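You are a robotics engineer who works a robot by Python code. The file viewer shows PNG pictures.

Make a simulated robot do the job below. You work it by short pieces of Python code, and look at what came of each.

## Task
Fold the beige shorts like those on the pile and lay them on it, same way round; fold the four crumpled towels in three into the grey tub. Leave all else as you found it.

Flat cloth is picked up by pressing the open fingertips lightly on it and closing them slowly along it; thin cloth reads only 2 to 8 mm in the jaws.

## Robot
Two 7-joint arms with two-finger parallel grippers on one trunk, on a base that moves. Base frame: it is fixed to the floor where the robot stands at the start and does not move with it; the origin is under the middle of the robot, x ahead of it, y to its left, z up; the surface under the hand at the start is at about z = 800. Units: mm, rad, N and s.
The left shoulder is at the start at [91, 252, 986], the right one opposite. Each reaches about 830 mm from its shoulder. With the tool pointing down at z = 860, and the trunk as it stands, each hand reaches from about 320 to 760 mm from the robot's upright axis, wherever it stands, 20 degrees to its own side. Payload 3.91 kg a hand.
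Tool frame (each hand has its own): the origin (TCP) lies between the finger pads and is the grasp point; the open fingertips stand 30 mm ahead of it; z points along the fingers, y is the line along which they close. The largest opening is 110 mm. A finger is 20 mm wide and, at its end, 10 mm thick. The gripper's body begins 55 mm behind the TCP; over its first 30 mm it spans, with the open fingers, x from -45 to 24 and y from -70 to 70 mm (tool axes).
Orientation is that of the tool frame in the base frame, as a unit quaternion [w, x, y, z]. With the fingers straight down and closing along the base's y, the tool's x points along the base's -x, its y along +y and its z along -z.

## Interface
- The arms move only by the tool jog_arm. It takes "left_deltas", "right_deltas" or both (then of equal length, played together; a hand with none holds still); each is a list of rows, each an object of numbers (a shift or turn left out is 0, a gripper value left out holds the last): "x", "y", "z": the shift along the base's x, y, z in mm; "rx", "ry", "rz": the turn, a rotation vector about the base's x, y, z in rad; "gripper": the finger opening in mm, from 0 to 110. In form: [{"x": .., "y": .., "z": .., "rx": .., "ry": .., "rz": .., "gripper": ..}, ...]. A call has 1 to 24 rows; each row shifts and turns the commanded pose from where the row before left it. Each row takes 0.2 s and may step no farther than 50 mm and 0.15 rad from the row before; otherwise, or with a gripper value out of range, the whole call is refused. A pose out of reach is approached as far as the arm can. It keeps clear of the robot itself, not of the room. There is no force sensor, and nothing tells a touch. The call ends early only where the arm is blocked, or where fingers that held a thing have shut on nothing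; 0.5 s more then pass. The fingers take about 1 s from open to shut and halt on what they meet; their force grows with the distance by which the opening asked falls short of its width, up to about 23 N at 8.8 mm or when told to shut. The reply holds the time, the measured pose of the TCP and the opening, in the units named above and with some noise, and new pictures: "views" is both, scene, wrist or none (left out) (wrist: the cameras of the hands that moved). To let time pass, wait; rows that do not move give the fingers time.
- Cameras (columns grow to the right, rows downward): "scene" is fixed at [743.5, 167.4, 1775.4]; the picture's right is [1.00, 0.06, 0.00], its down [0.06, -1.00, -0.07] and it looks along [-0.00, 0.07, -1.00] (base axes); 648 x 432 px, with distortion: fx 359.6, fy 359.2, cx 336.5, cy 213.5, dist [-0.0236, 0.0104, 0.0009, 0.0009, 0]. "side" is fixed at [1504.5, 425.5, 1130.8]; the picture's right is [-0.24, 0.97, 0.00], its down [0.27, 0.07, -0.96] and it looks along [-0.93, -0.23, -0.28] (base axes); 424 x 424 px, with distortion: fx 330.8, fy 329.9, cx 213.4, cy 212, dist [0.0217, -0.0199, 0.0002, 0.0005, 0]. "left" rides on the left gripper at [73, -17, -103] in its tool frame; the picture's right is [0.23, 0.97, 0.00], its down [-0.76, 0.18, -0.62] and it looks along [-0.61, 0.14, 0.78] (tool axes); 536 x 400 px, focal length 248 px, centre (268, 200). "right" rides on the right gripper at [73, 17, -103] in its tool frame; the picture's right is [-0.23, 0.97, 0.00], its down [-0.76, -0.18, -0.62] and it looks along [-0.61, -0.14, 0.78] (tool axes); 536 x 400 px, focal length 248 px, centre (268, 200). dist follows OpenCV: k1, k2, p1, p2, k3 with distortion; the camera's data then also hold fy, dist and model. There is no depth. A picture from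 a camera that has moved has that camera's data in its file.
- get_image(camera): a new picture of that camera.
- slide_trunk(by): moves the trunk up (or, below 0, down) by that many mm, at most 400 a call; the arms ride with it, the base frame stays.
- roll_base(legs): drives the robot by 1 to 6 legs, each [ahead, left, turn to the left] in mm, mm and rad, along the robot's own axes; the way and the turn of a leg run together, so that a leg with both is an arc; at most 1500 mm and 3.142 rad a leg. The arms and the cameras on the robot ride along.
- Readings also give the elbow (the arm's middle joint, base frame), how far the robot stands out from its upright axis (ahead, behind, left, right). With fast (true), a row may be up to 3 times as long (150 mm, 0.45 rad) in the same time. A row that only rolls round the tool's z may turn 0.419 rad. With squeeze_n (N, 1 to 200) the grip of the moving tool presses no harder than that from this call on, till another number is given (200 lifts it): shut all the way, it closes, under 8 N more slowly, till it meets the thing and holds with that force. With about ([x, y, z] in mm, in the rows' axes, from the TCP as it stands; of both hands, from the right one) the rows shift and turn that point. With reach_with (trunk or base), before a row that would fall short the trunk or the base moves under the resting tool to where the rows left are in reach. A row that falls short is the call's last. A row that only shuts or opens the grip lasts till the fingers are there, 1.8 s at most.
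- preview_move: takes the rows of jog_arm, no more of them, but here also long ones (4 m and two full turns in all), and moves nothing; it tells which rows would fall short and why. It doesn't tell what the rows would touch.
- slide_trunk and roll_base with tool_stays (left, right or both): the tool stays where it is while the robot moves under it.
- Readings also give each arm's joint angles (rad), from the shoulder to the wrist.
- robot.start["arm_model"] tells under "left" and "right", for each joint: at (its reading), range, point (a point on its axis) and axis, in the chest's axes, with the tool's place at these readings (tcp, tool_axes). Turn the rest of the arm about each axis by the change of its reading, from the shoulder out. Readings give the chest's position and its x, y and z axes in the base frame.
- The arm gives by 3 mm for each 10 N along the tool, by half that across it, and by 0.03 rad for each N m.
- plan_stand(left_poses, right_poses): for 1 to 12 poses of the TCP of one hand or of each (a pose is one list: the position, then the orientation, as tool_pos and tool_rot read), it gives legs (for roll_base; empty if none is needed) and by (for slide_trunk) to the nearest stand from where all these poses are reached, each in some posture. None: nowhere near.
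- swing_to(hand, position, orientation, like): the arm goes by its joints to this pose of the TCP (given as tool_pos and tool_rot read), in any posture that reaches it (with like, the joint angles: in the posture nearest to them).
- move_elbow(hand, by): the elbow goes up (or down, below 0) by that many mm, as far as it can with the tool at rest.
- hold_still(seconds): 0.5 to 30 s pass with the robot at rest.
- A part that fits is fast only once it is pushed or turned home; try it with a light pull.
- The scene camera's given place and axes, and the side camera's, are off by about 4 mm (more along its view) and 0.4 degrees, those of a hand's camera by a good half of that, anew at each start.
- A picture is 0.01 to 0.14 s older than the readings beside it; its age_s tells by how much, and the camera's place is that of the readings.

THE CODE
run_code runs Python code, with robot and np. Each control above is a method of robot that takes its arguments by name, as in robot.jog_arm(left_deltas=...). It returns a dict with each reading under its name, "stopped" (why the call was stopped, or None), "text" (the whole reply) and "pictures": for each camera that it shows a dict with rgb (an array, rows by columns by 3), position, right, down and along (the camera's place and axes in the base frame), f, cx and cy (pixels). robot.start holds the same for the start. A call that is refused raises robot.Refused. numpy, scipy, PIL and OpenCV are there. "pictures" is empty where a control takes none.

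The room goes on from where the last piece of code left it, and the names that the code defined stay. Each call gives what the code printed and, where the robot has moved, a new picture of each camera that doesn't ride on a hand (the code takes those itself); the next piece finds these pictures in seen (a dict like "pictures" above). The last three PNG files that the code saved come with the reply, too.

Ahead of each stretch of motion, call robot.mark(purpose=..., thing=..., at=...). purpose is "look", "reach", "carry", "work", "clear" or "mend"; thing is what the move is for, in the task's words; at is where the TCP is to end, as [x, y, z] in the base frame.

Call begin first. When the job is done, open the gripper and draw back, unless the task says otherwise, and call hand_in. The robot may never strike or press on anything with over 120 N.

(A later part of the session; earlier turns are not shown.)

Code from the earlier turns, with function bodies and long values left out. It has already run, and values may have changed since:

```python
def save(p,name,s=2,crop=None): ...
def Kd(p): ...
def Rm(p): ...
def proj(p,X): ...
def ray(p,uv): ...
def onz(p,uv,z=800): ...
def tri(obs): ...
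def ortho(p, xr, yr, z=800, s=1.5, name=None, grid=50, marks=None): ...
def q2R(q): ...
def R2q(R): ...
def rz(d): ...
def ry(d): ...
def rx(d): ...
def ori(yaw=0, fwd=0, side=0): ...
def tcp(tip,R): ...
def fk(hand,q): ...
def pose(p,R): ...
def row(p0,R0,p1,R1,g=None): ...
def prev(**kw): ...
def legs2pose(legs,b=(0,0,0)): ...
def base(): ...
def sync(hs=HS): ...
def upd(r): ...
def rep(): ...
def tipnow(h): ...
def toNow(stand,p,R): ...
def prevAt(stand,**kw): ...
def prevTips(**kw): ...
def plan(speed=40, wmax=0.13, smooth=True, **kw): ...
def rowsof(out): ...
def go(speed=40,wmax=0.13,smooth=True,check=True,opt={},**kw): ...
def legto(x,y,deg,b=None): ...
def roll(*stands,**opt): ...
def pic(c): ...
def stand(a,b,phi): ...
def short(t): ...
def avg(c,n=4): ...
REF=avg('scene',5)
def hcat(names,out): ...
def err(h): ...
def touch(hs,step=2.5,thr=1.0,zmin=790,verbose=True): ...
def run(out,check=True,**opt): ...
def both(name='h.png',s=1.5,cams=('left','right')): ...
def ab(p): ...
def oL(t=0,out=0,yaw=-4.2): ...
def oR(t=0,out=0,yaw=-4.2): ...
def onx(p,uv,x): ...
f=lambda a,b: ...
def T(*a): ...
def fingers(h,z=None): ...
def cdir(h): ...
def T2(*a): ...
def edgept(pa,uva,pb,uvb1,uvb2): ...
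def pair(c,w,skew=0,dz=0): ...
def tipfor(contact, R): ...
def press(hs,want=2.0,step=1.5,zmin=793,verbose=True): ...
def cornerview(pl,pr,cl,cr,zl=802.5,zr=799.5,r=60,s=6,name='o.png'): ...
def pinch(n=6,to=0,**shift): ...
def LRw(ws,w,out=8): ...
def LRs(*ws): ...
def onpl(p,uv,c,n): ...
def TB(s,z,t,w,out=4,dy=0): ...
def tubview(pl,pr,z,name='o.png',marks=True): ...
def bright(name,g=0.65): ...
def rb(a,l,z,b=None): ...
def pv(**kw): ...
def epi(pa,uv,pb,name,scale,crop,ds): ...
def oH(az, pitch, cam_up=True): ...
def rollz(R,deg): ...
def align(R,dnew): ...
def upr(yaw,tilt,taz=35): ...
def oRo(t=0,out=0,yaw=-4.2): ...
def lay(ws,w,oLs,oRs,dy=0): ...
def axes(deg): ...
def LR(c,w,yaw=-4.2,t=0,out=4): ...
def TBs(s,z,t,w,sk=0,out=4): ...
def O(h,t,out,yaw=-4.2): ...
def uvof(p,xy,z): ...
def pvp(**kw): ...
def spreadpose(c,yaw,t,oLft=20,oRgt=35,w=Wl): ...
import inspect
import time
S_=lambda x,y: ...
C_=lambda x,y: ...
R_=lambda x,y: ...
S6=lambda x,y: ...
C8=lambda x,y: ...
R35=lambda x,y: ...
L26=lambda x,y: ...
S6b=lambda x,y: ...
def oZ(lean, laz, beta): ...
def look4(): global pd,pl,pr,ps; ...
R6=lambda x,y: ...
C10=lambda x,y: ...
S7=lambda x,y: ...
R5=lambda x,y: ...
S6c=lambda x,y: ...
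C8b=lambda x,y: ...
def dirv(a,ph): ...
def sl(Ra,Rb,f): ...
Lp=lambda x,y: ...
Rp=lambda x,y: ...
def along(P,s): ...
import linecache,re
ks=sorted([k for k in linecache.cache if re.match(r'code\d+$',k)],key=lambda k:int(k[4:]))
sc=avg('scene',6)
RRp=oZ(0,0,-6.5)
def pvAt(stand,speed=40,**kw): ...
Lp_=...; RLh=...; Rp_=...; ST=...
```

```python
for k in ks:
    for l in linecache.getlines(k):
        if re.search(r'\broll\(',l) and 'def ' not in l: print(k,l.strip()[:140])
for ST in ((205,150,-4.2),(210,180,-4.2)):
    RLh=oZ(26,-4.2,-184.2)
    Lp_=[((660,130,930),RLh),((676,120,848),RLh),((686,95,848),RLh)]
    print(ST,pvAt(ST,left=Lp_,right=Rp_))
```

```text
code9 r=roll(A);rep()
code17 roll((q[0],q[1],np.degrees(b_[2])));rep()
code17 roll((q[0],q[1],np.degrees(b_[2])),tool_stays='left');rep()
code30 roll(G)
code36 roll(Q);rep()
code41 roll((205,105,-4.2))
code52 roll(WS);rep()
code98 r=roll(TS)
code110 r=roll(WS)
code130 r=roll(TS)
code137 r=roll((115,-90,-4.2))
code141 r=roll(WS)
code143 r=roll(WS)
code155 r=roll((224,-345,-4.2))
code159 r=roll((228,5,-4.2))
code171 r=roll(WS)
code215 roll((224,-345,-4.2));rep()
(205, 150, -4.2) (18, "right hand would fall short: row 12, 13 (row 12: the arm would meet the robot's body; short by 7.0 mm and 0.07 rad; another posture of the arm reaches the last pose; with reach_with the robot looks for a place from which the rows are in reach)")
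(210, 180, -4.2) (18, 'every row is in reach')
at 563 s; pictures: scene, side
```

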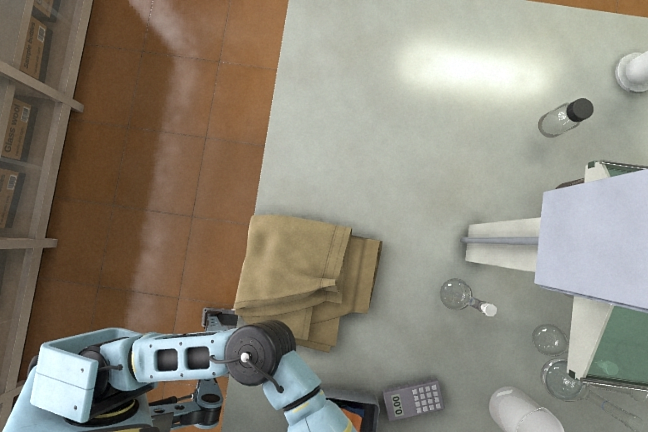

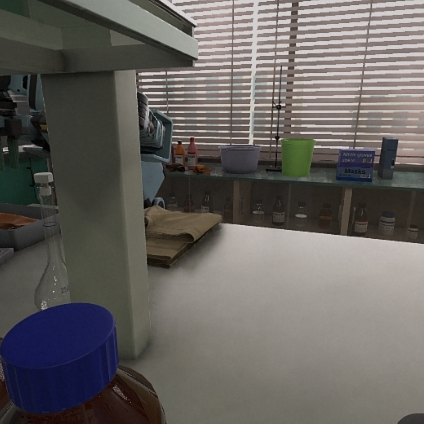

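```python
robot.mark(purpose='mend',thing='pile of shorts, pushed out of place',at=[885.,70.,838.])
roll((215,185,-4.2));rep()
pl=avg('left',3);pr=avg('right',3)
save(np.concatenate([pl['rgb'],pr['rgb']],1),'h.png',1.7);bright('h.png',0.9)
ortho(pl,(470,900),(-140,260),831,2.2,'o1.png',20);ortho(pr,(470,900),(-140,260),831,2.2,'o2.png',20);hcat(['o1.png','o2.png'],'o.png')
```

```text
left tip [807.1 266.7 998.5] err [0. 0. 0.] [0. 0. 0.] gap 29.6 q [ 2.42  0.39 -1.51  1.28 -1.33  1.74 -0.64] elb [620.0, 514.8, 1141.9]
right tip [792.6  34.5 997.9] err [0. 0. 0.] [0. 0. 0.] gap 30.4 q [ 2.53  0.38 -1.71  1.27 -1.18  1.63 -0.68] elb [564.0, -184.0, 1171.9]
base [212.6, 190.4, -0.065] chest [273.2, 184.4, 1064.9] t 568.1 stopped None
at 568 s; pictures: scene, side, h.png, o.png
```

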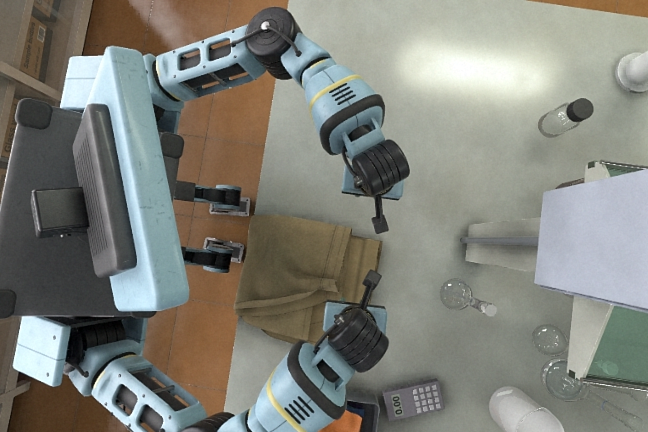

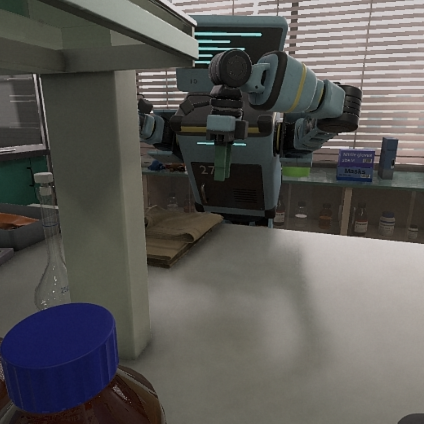

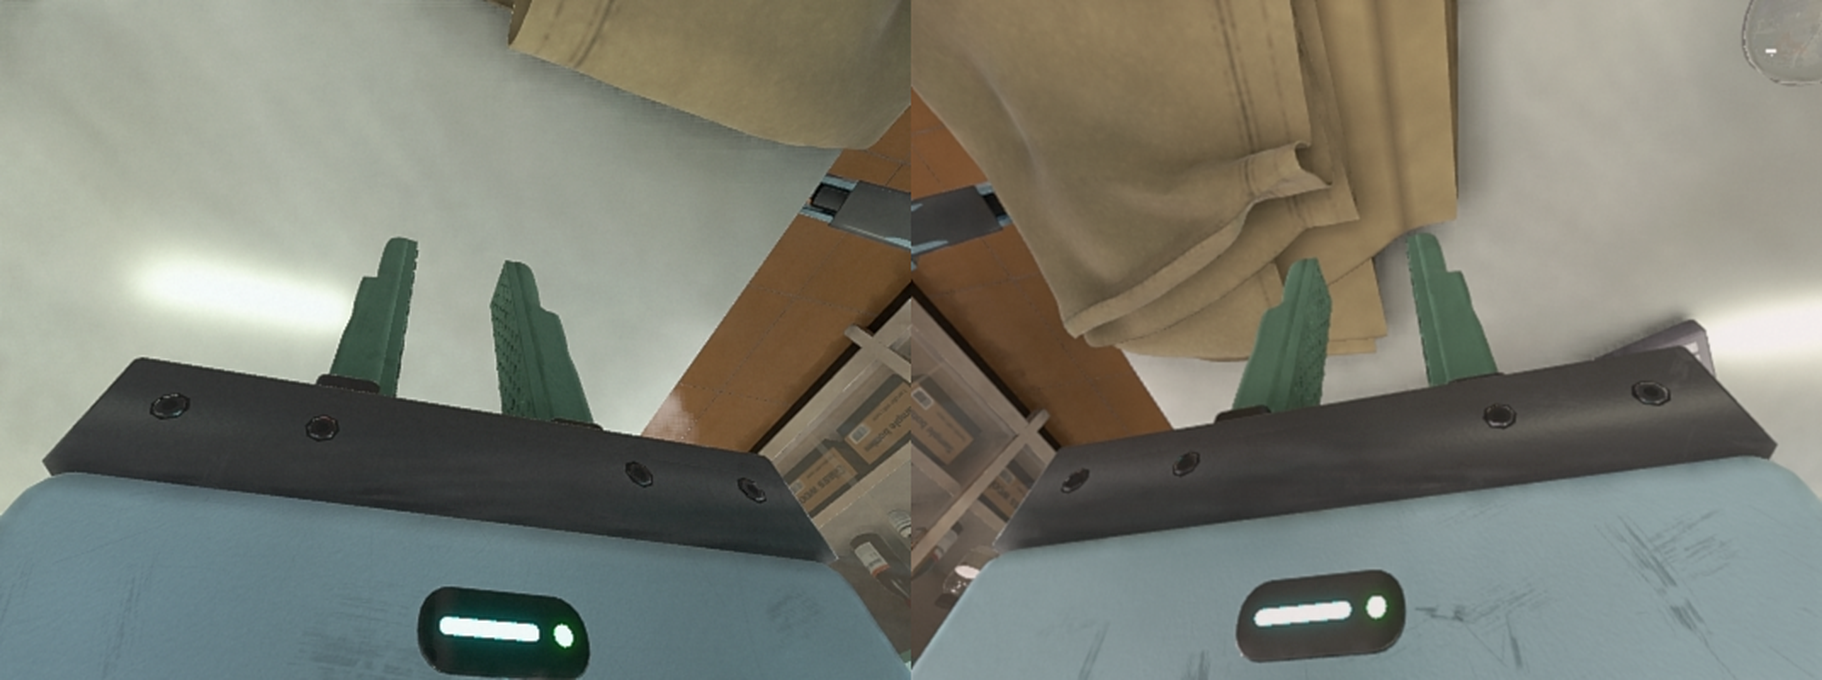

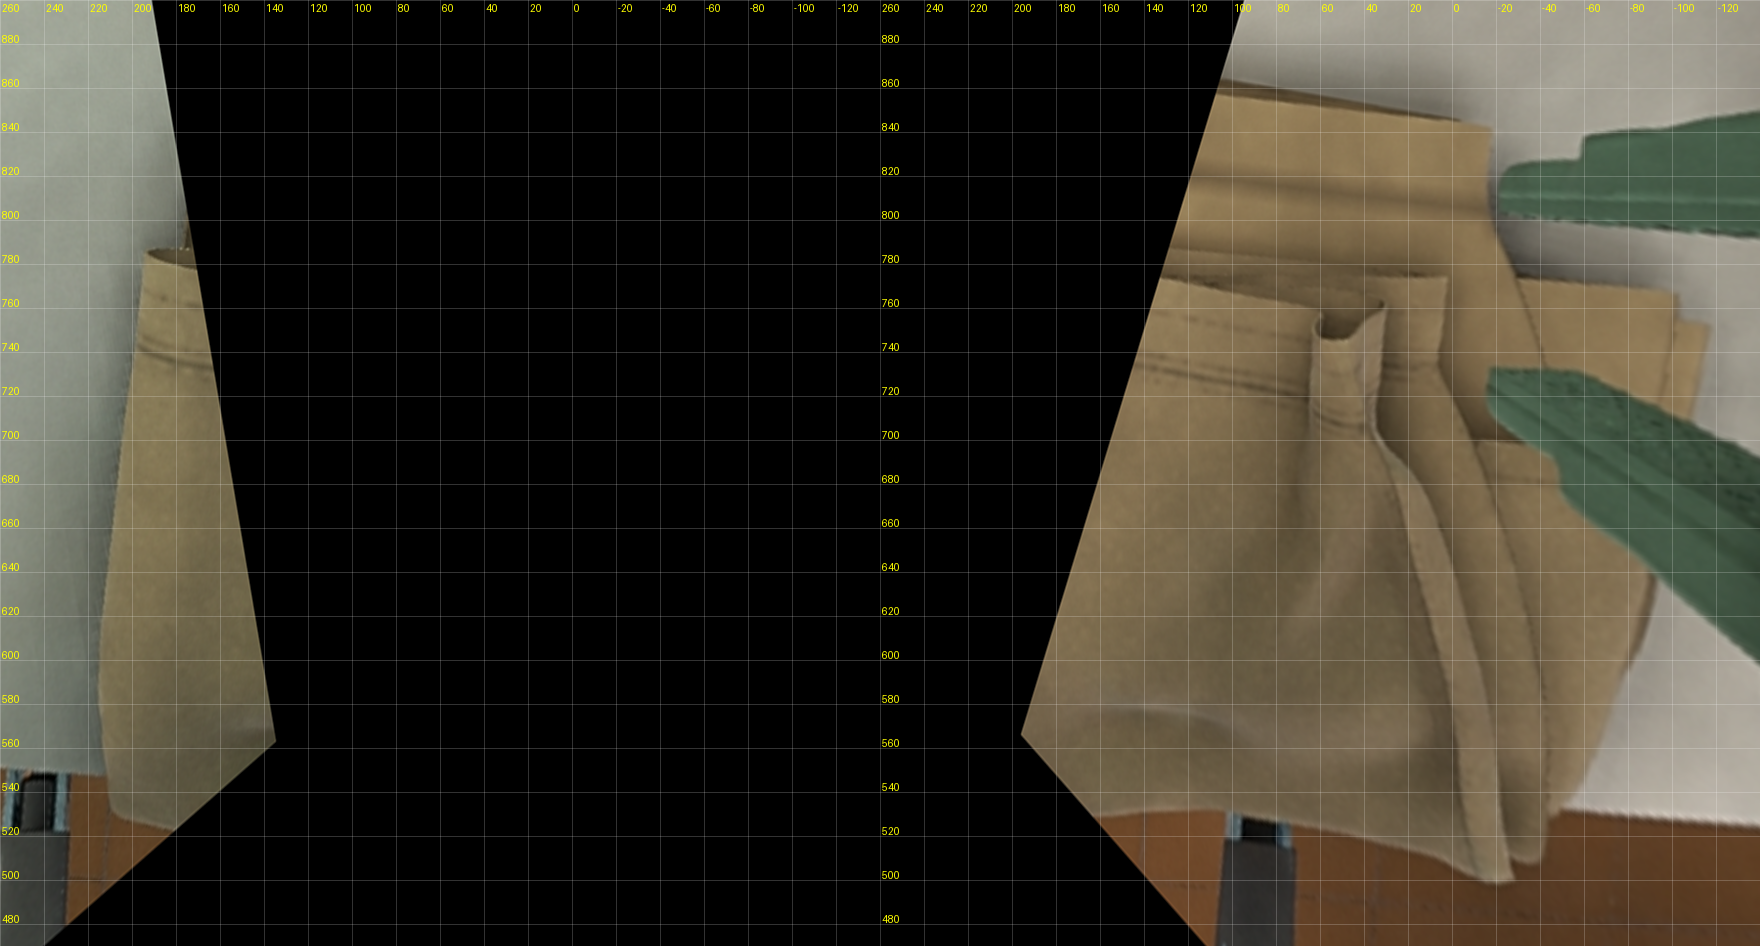

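```python
RLh=oZ(26,-4.2,-184.2);RRp=oZ(0,0,-7)
Lp_=[(np.array([690,175,960.]),oZ(18,-4.2,-150),60),(np.array([664,131,895.]),RLh,72),(np.array([675,130,862.]),RLh,72)]
Rp_=[(np.array([860,45,950.]),oZ(0,0,30),60),(np.array([886,66,875.]),RRp,84),(np.array([884,66,809.]),RRp,84)]
print(pv(speed=[40,30,18],left=Lp_,right=Rp_))
robot.mark(purpose='mend',thing='pile of shorts, pushed out of place',at=[884.,66.,839.])
go(speed=[40,30,18],left=Lp_,right=Rp_);rep()
press(('left',),want=1.6,step=2.5,zmin=836)
pl=pic('left');pr=pic('right')
save(np.concatenate([pl['rgb'],pr['rgb']],1),'h.png',1.7);bright('h.png',0.85)
pd=avg('side',2);save(pd,'a.png',7,(125,150,275,290));bright('a.png',0.6);print(err('left'),err('right'))
```

```text
(17, 'every row is in reach')
left tip [675.1 130.6 861.9] err [ 0.2  0.5 -0.1] [ 0.003  0.004 -0.002] gap 72.4 q [ 2.33  0.16 -1.72  1.97 -1.88  1.5  -1.3 ] elb [636.0, 436.1, 1112.0]
right tip [883.7  66.8 809.4] err [-0.2  0.7  0.4] [0.004 0.004 0.004] gap 82.4 q [ 2.21  0.01 -1.92  0.64 -1.24  1.42  0.65] elb [606.9, -64.0, 1066.1]
base [212.6, 190.6, -0.065] chest [273.3, 184.9, 1065.0] t 572.1 stopped None
{'left': (847.0, 1.2)}
[0.41581673 0.63683463 1.23617861] [-0.2  0.7  0.6]
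at 575 s; pictures: scene, side, h.png, a.png
```

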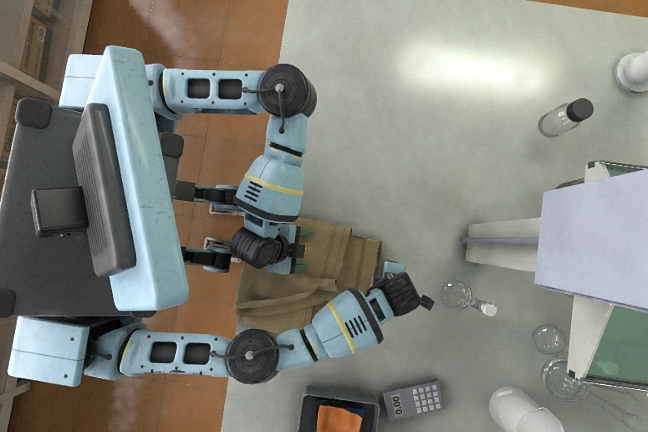

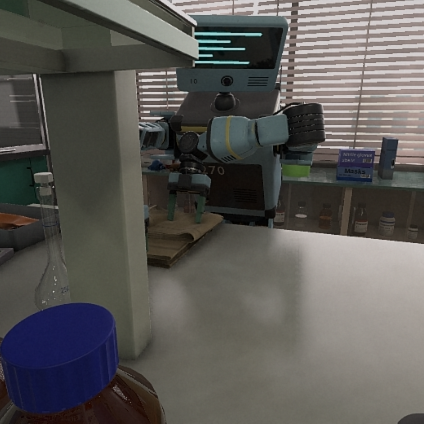

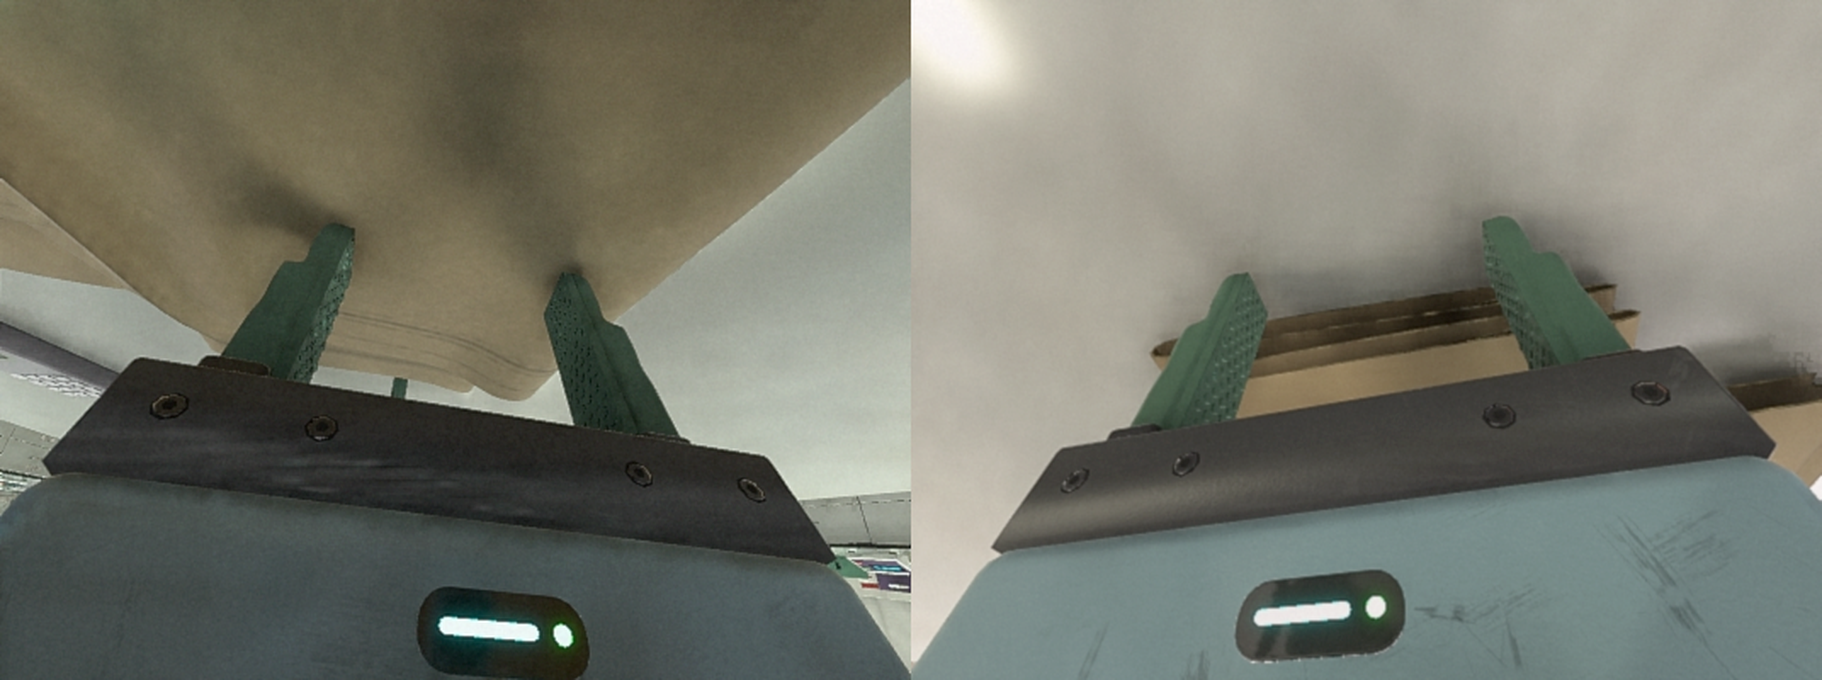

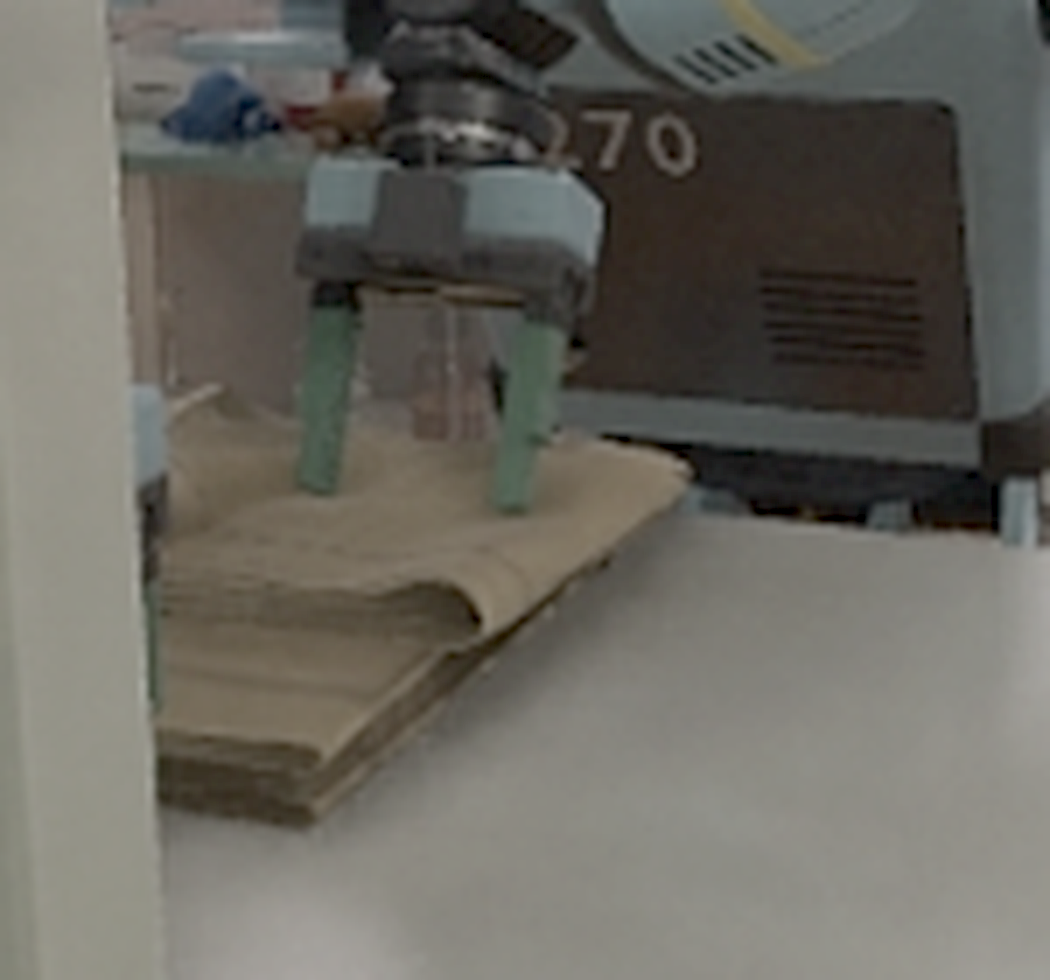

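```python
tl=tipnow('left');tr=tipnow('right')
LW=[(tl+[0,0,-0.5],),(tl+[4,-11,-0.5],)];RW=[(tr+[-14,0,0],),(tr+[-44,0,0],)]
print(pv(speed=7,left=LW,right=RW))
robot.mark(purpose='mend',thing='pile of shorts, pushed out of place',at=[808.,66.,839.])
go(speed=[10,6],left=LW,right=RW);rep()
pl=pic('left');pr=pic('right');sc=avg('scene',3)
save(np.concatenate([pl['rgb'],pr['rgb']],1),'h.png',1.7);bright('h.png',0.85)
pd=avg('side',2);save(pd,'a.png',6,(125,150,275,290));bright('a.png',0.6)
ortho(sc,(450,920),(-180,260),831,2.0,'o2.png',20);bright('o2.png',0.7);hcat(['a.png','o2.png'],'o.png')
```

```text
(7, 'every row is in reach')
left tip [679.2 120.2 846.6] err [0.3 1.1 0.1] [ 0.003  0.005 -0.   ] gap 72.4 q [ 2.3   0.13 -1.74  1.93 -1.91  1.48 -1.3 ] elb [638.0, 425.1, 1102.0]
right tip [840.8  66.5 810.6] err [0.7 0.4 1.6] [ 0.004 -0.002  0.004] gap 82.4 q [ 2.31  0.17 -1.98  1.06 -1.23  1.32  0.87] elb [601.0, -117.9, 1096.0]
base [212.6, 190.6, -0.065] chest [273.9, 185.0, 1064.4] t 577.0 stopped None
at 578 s; pictures: scene, side, h.png, o.png
```

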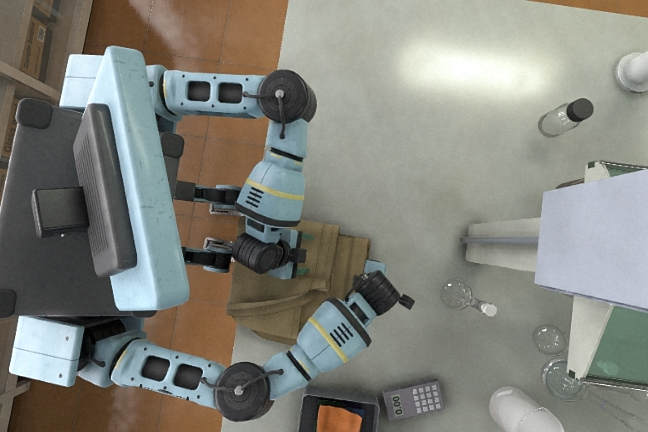

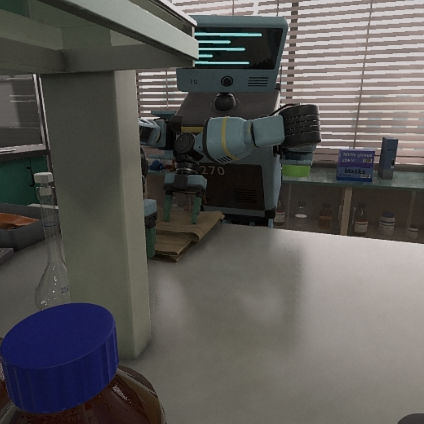

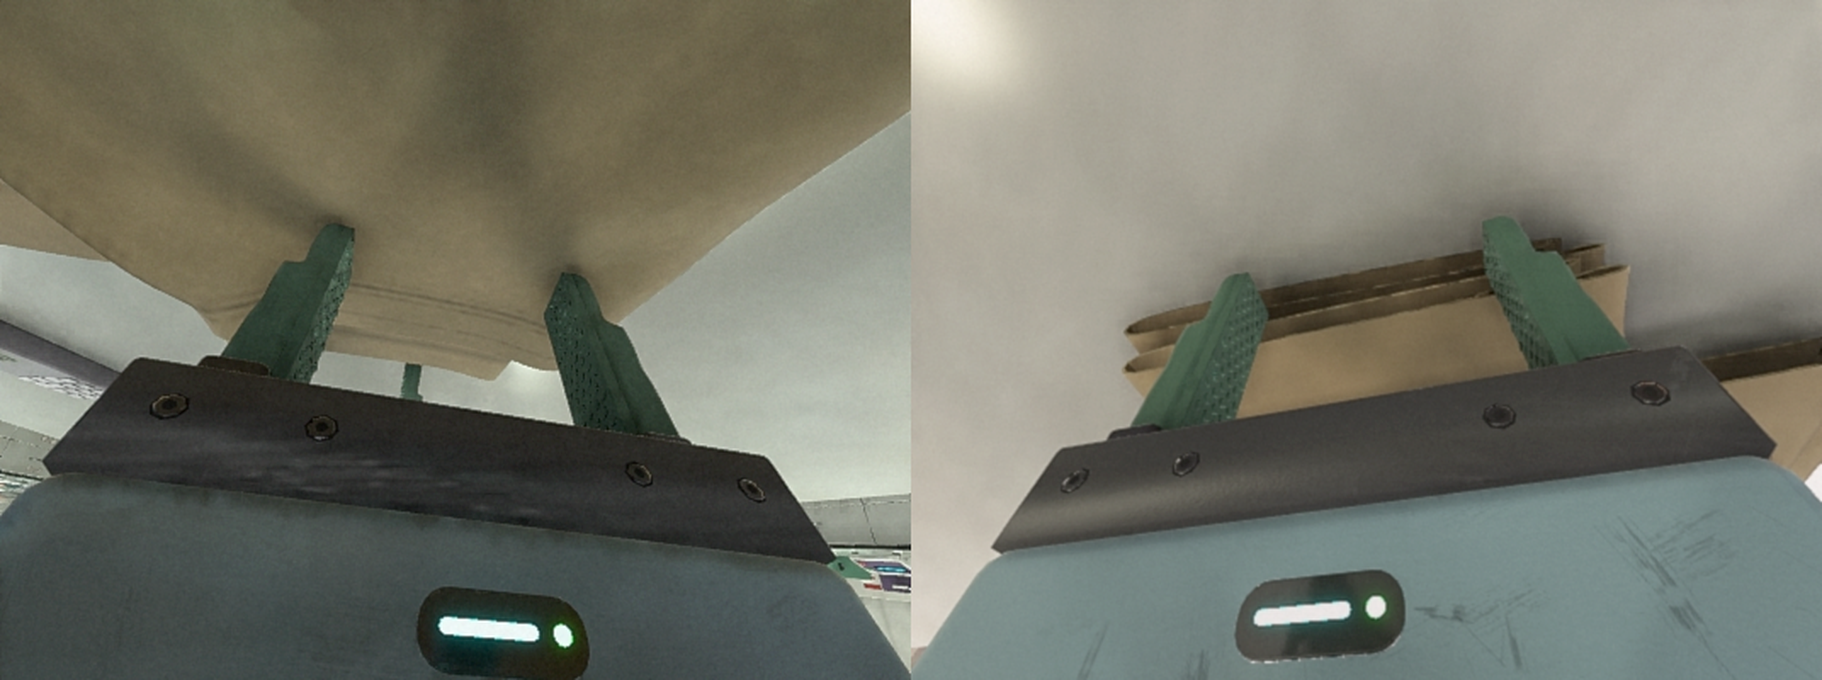

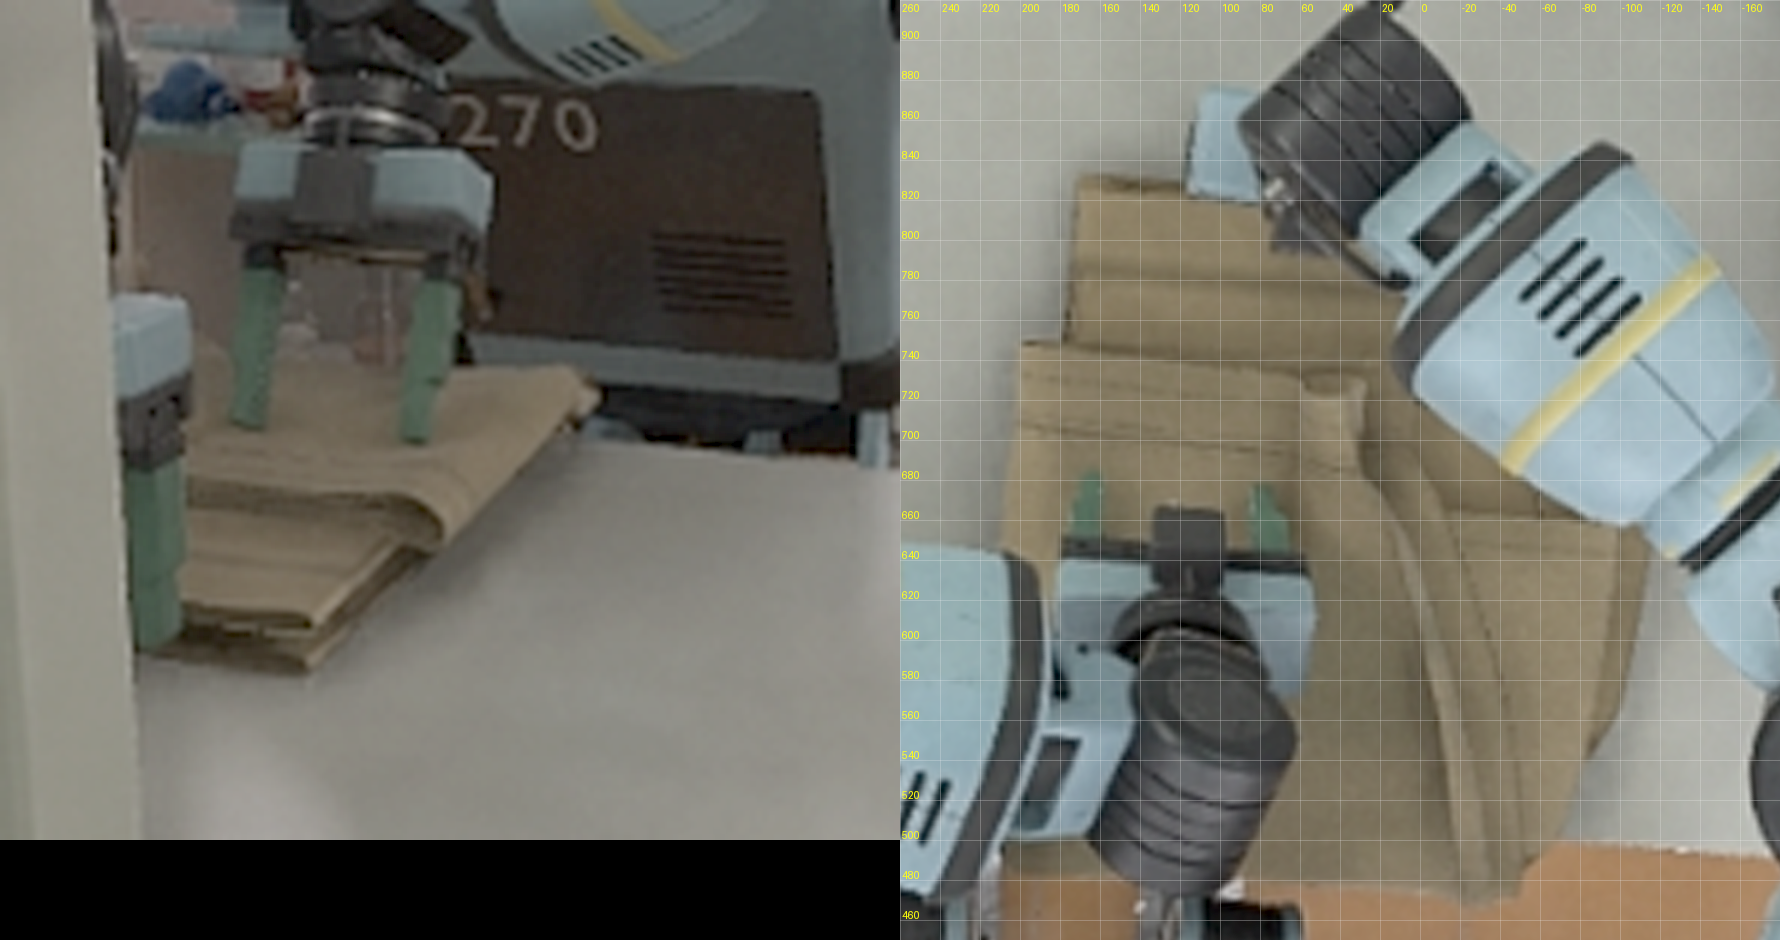

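```python
sc1=sc
tl=tipnow('left')
robot.mark(purpose='mend',thing='beige shorts, shifted on the pile',at=[625.,128.,875.])
go(speed=14,left=[(tl+[-6,1,12],),(np.array([640,127,859.]),),(np.array([638,128,846.]),)])
press(('left',),want=3.6,step=1.5,zmin=838);rep()
sc=avg('scene',3);sc2=sc
tl=tipnow('left');tr=tipnow('right')
go(speed=4,left=[(tl+[8,-6,0],)],right=[(tr+[-8,0,0],)]);rep()
pl=pic('left');pr=pic('right');sc=avg('scene',3)
save(np.concatenate([pl['rgb'],pr['rgb']],1),'h.png',1.7);bright('h.png',0.85)
ortho(sc2,(450,920),(-180,260),831,2.0,'o1.png',20);ortho(sc,(450,920),(-180,260),831,2.0,'o2.png',20);hcat(['o1.png','o2.png'],'o.png');bright('o.png',0.7)
```

```text
{'left': (840.9, 3.4)}
left tip [637.8 128.2 844.3] err [-0.2  0.2  3.4] [-0.001 -0.    -0.001] gap 72.4 q [ 2.3   0.12 -1.75  2.06 -1.92  1.52 -1.17] elb [637.0, 422.0, 1105.9]
right tip [839.8  66.6 810.7] err [-0.2  0.5  1.7] [ 0.004 -0.    -0.002] gap 82.4 q [ 2.3   0.17 -1.98  1.05 -1.23  1.32  0.87] elb [601.0, -117.1, 1096.8]
base [212.6, 190.6, -0.065] chest [272.4, 185.1, 1067.2] t 580.4 stopped None
left tip [644.4 122.7 842.9] err [-1.4  0.8  2.1] [-0.002  0.008 -0.007] gap 72.4 q [ 2.3   0.11 -1.75  2.03 -1.92  1.51 -1.2 ] elb [637.0, 419.9, 1103.8]
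right tip [834.3  65.2 810.5] err [ 2.  -1.   1.5] [ 0.007 -0.008  0.004] gap 82.4 q [ 2.31  0.19 -1.99  1.11 -1.24  1.3   0.89] elb [598.9, -126.1, 1099.9]
base [212.6, 190.6, -0.065] chest [272.9, 184.9, 1067.1] t 581.6 stopped None
at 582 s; pictures: scene, side, h.png, o.png
```

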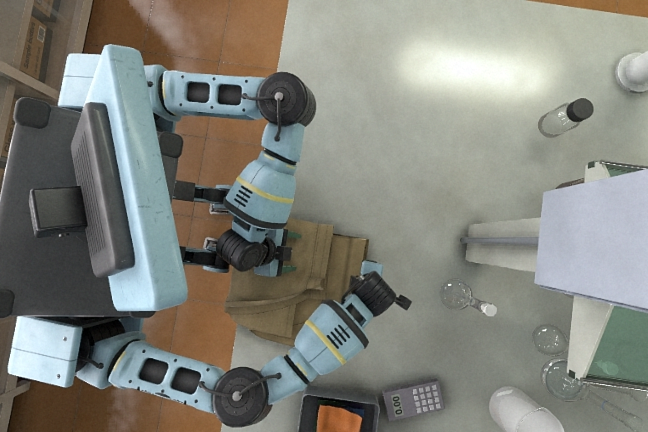

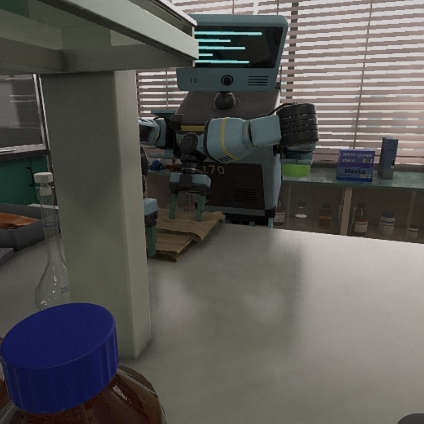

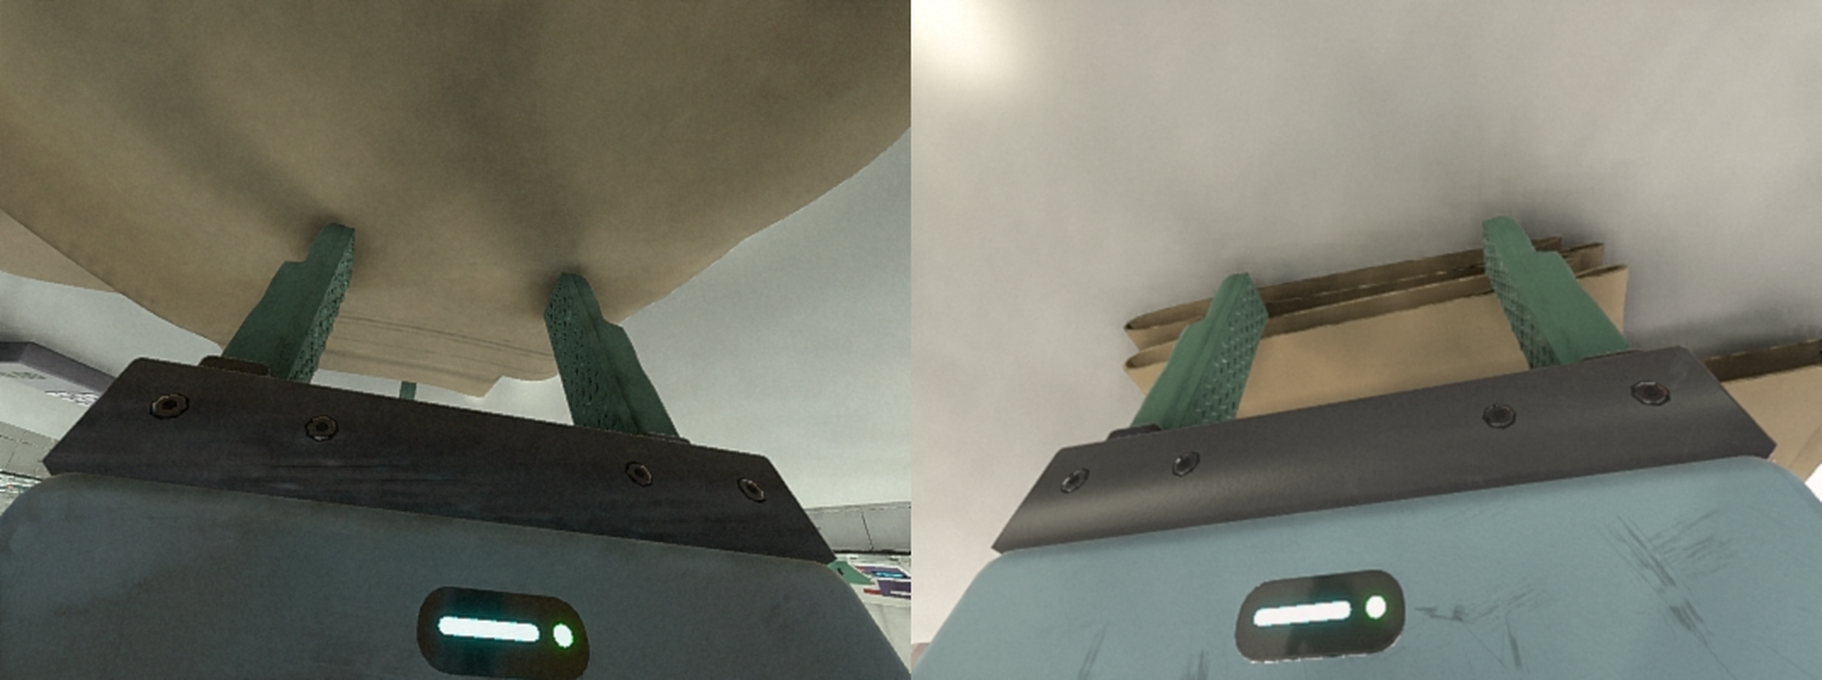

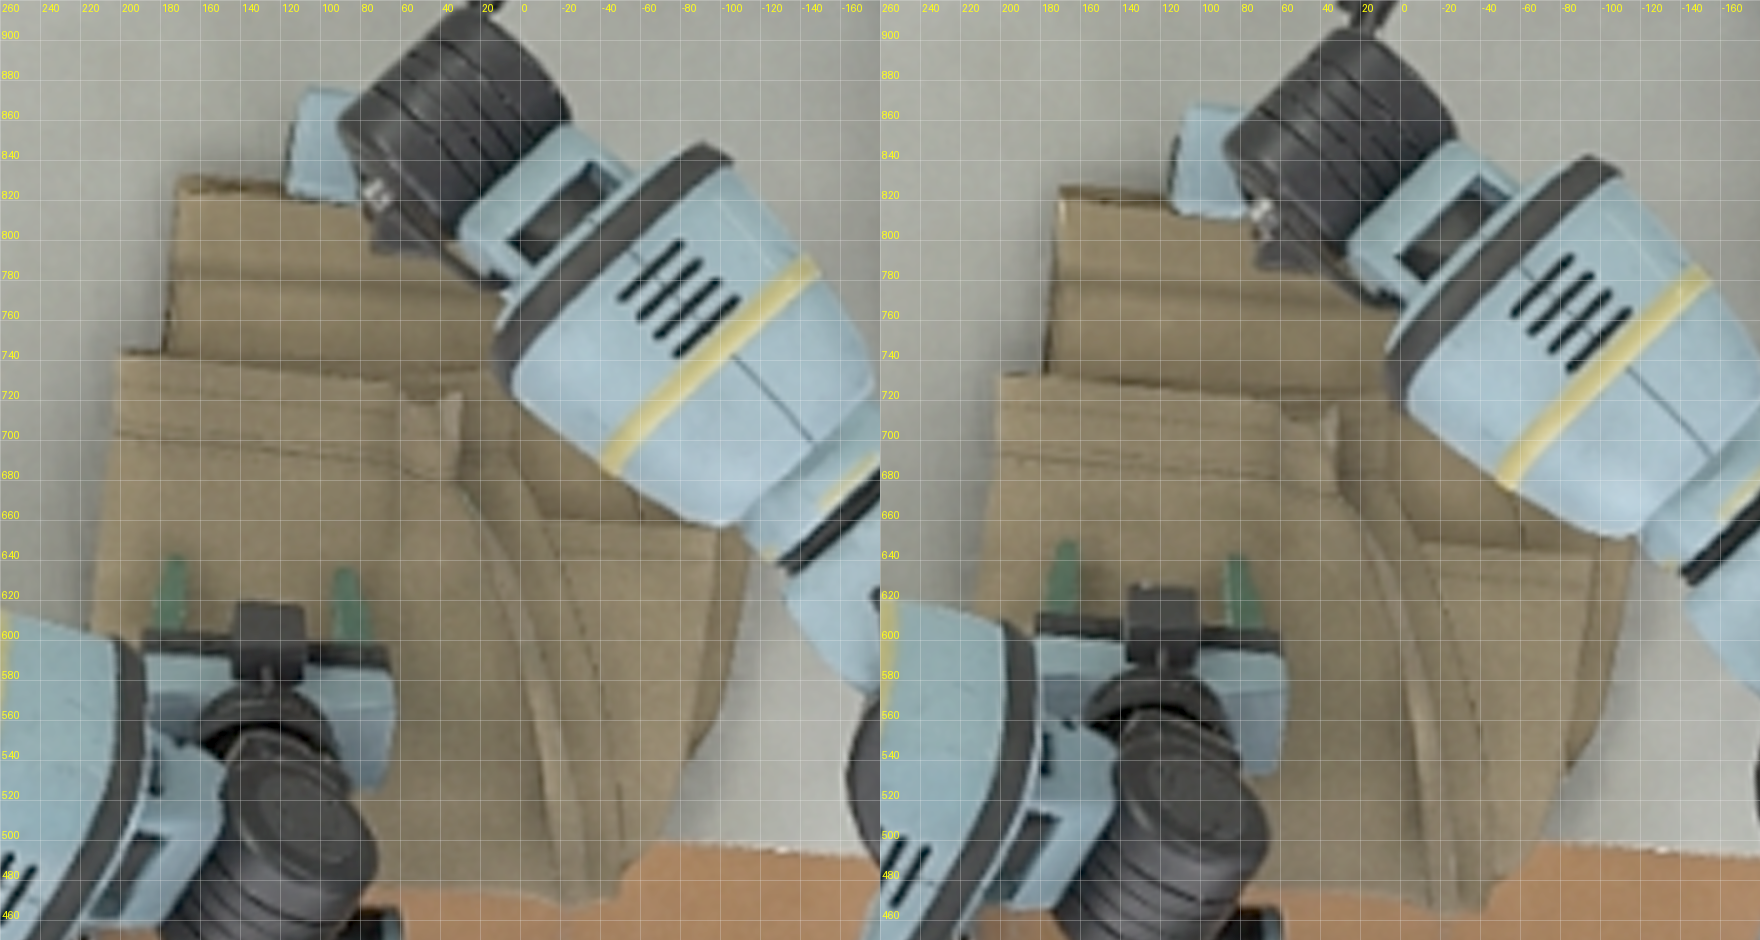

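```python
tl=tipnow('left');tr=tipnow('right')
robot.mark(purpose='mend',thing='pile of shorts, pushed out of place',at=[805.,66.,839.])
go(speed=[20,8],left=[(tl+[-4,0,40],),(tl+[-14,6,62],)],right=[(tr+[0,0,0],),(tr+[-26,0,0],)]);rep()
sc3=pic('scene');pd=pic('side')
time.sleep(1.0)
sc=pic('scene')
ortho(sc3,(420,890),(-180,260),831,2.0,'o1.png',20);ortho(sc,(420,890),(-180,260),831,2.0,'o2.png',20,marks=[(792,170),(776,-20),(697,-109),(681,-126)]);hcat(['o1.png','o2.png'],'o.png');bright('o.png',0.7)
save(pd,'a.png',6,(125,150,275,290));bright('a.png',0.6)
```

```text
left tip [632.  128.7 903.1] err [0.1 0.6 0.2] [ 0.003  0.004 -0.002] gap 72.4 q [ 2.39  0.13 -1.63  2.06 -1.78  1.59 -1.21] elb [630.9, 426.9, 1138.1]
right tip [806.7  66.2 810.8] err [0.6 0.  1.8] [ 0.008 -0.002  0.   ] gap 82.4 q [ 2.34  0.25 -1.99  1.28 -1.26  1.27  0.99] elb [594.0, -144.7, 1110.1]
base [212.6, 190.6, -0.065] chest [272.8, 184.8, 1067.1] t 583.5 stopped None
at 585 s; pictures: scene, side, o.png, a.png
```

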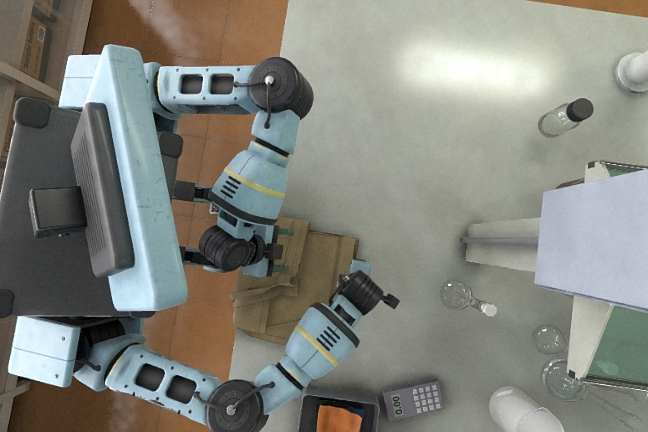

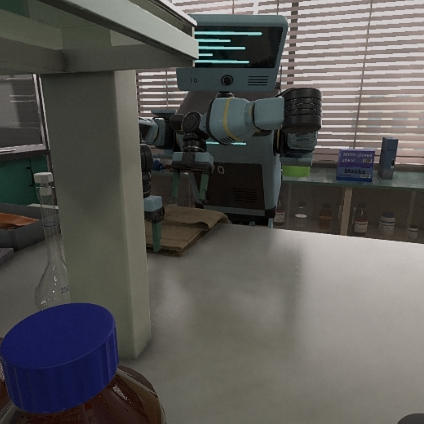

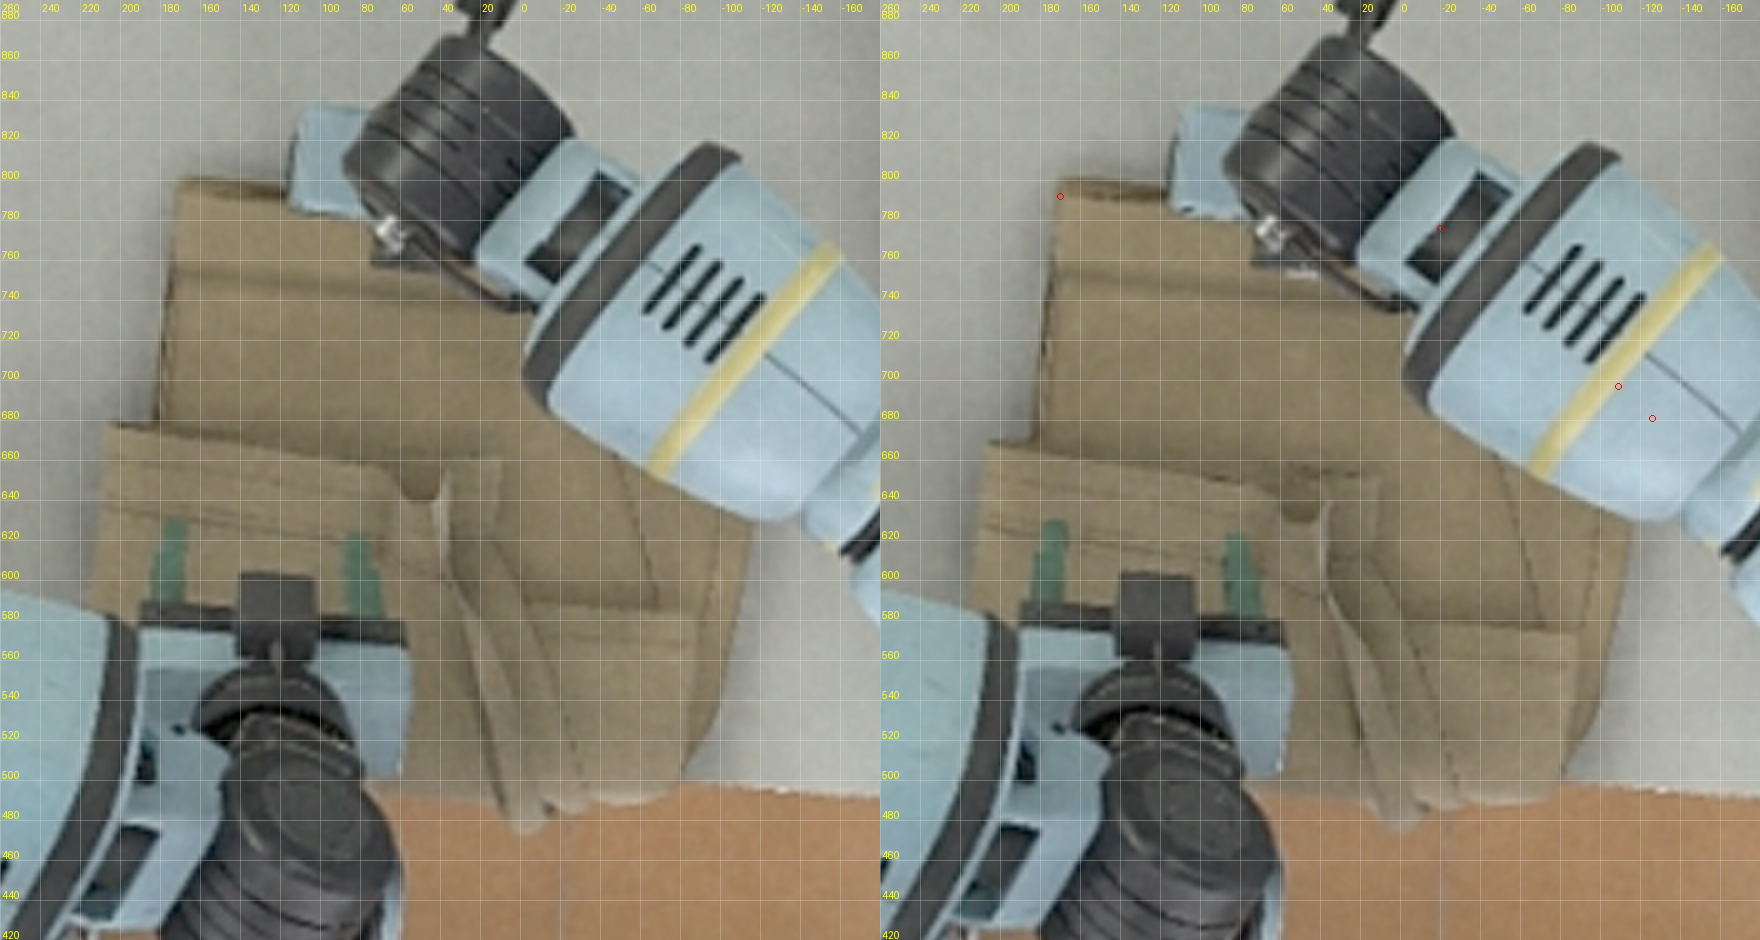

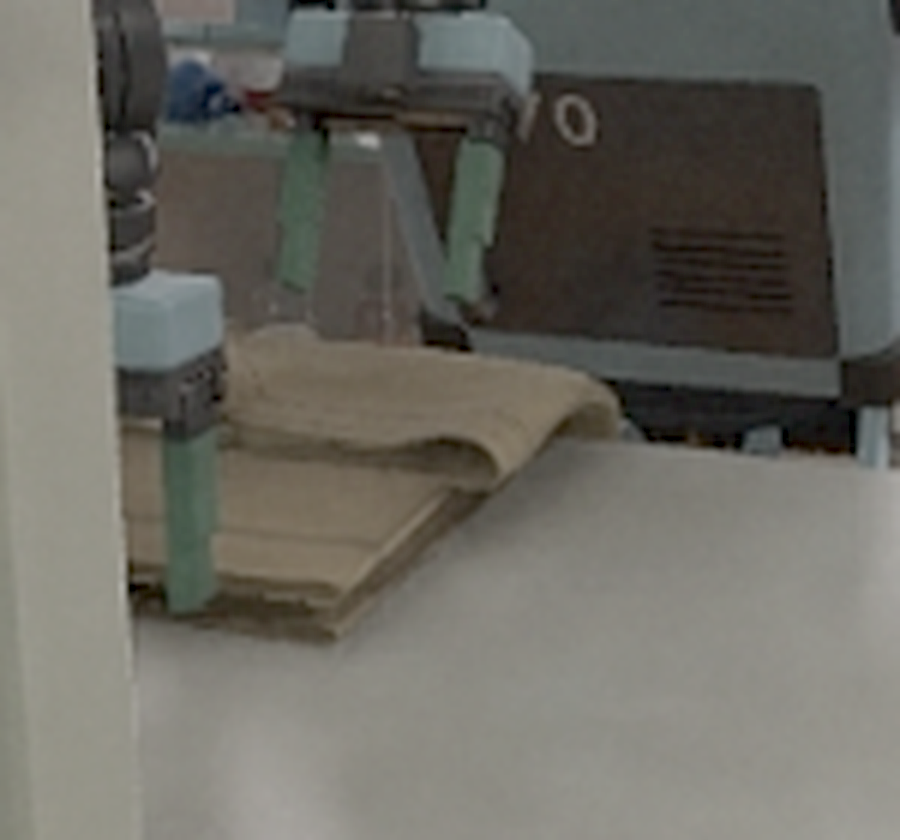

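```python
sc=pic('scene');pd=pic('side');pl=pic('left');pr=pic('right')
ortho(sc,(420,890),(-180,260),840,2.0,'o2.png',20);bright('o2.png',0.7)
save(pd,'a.png',6,(125,150,275,290));bright('a.png',0.6);hcat(['a.png','o2.png'],'o.png')
save(pl,'h.png',2.4);bright('h.png',0.75)
```

```text
at 585 s; pictures: o.png, h.png
```

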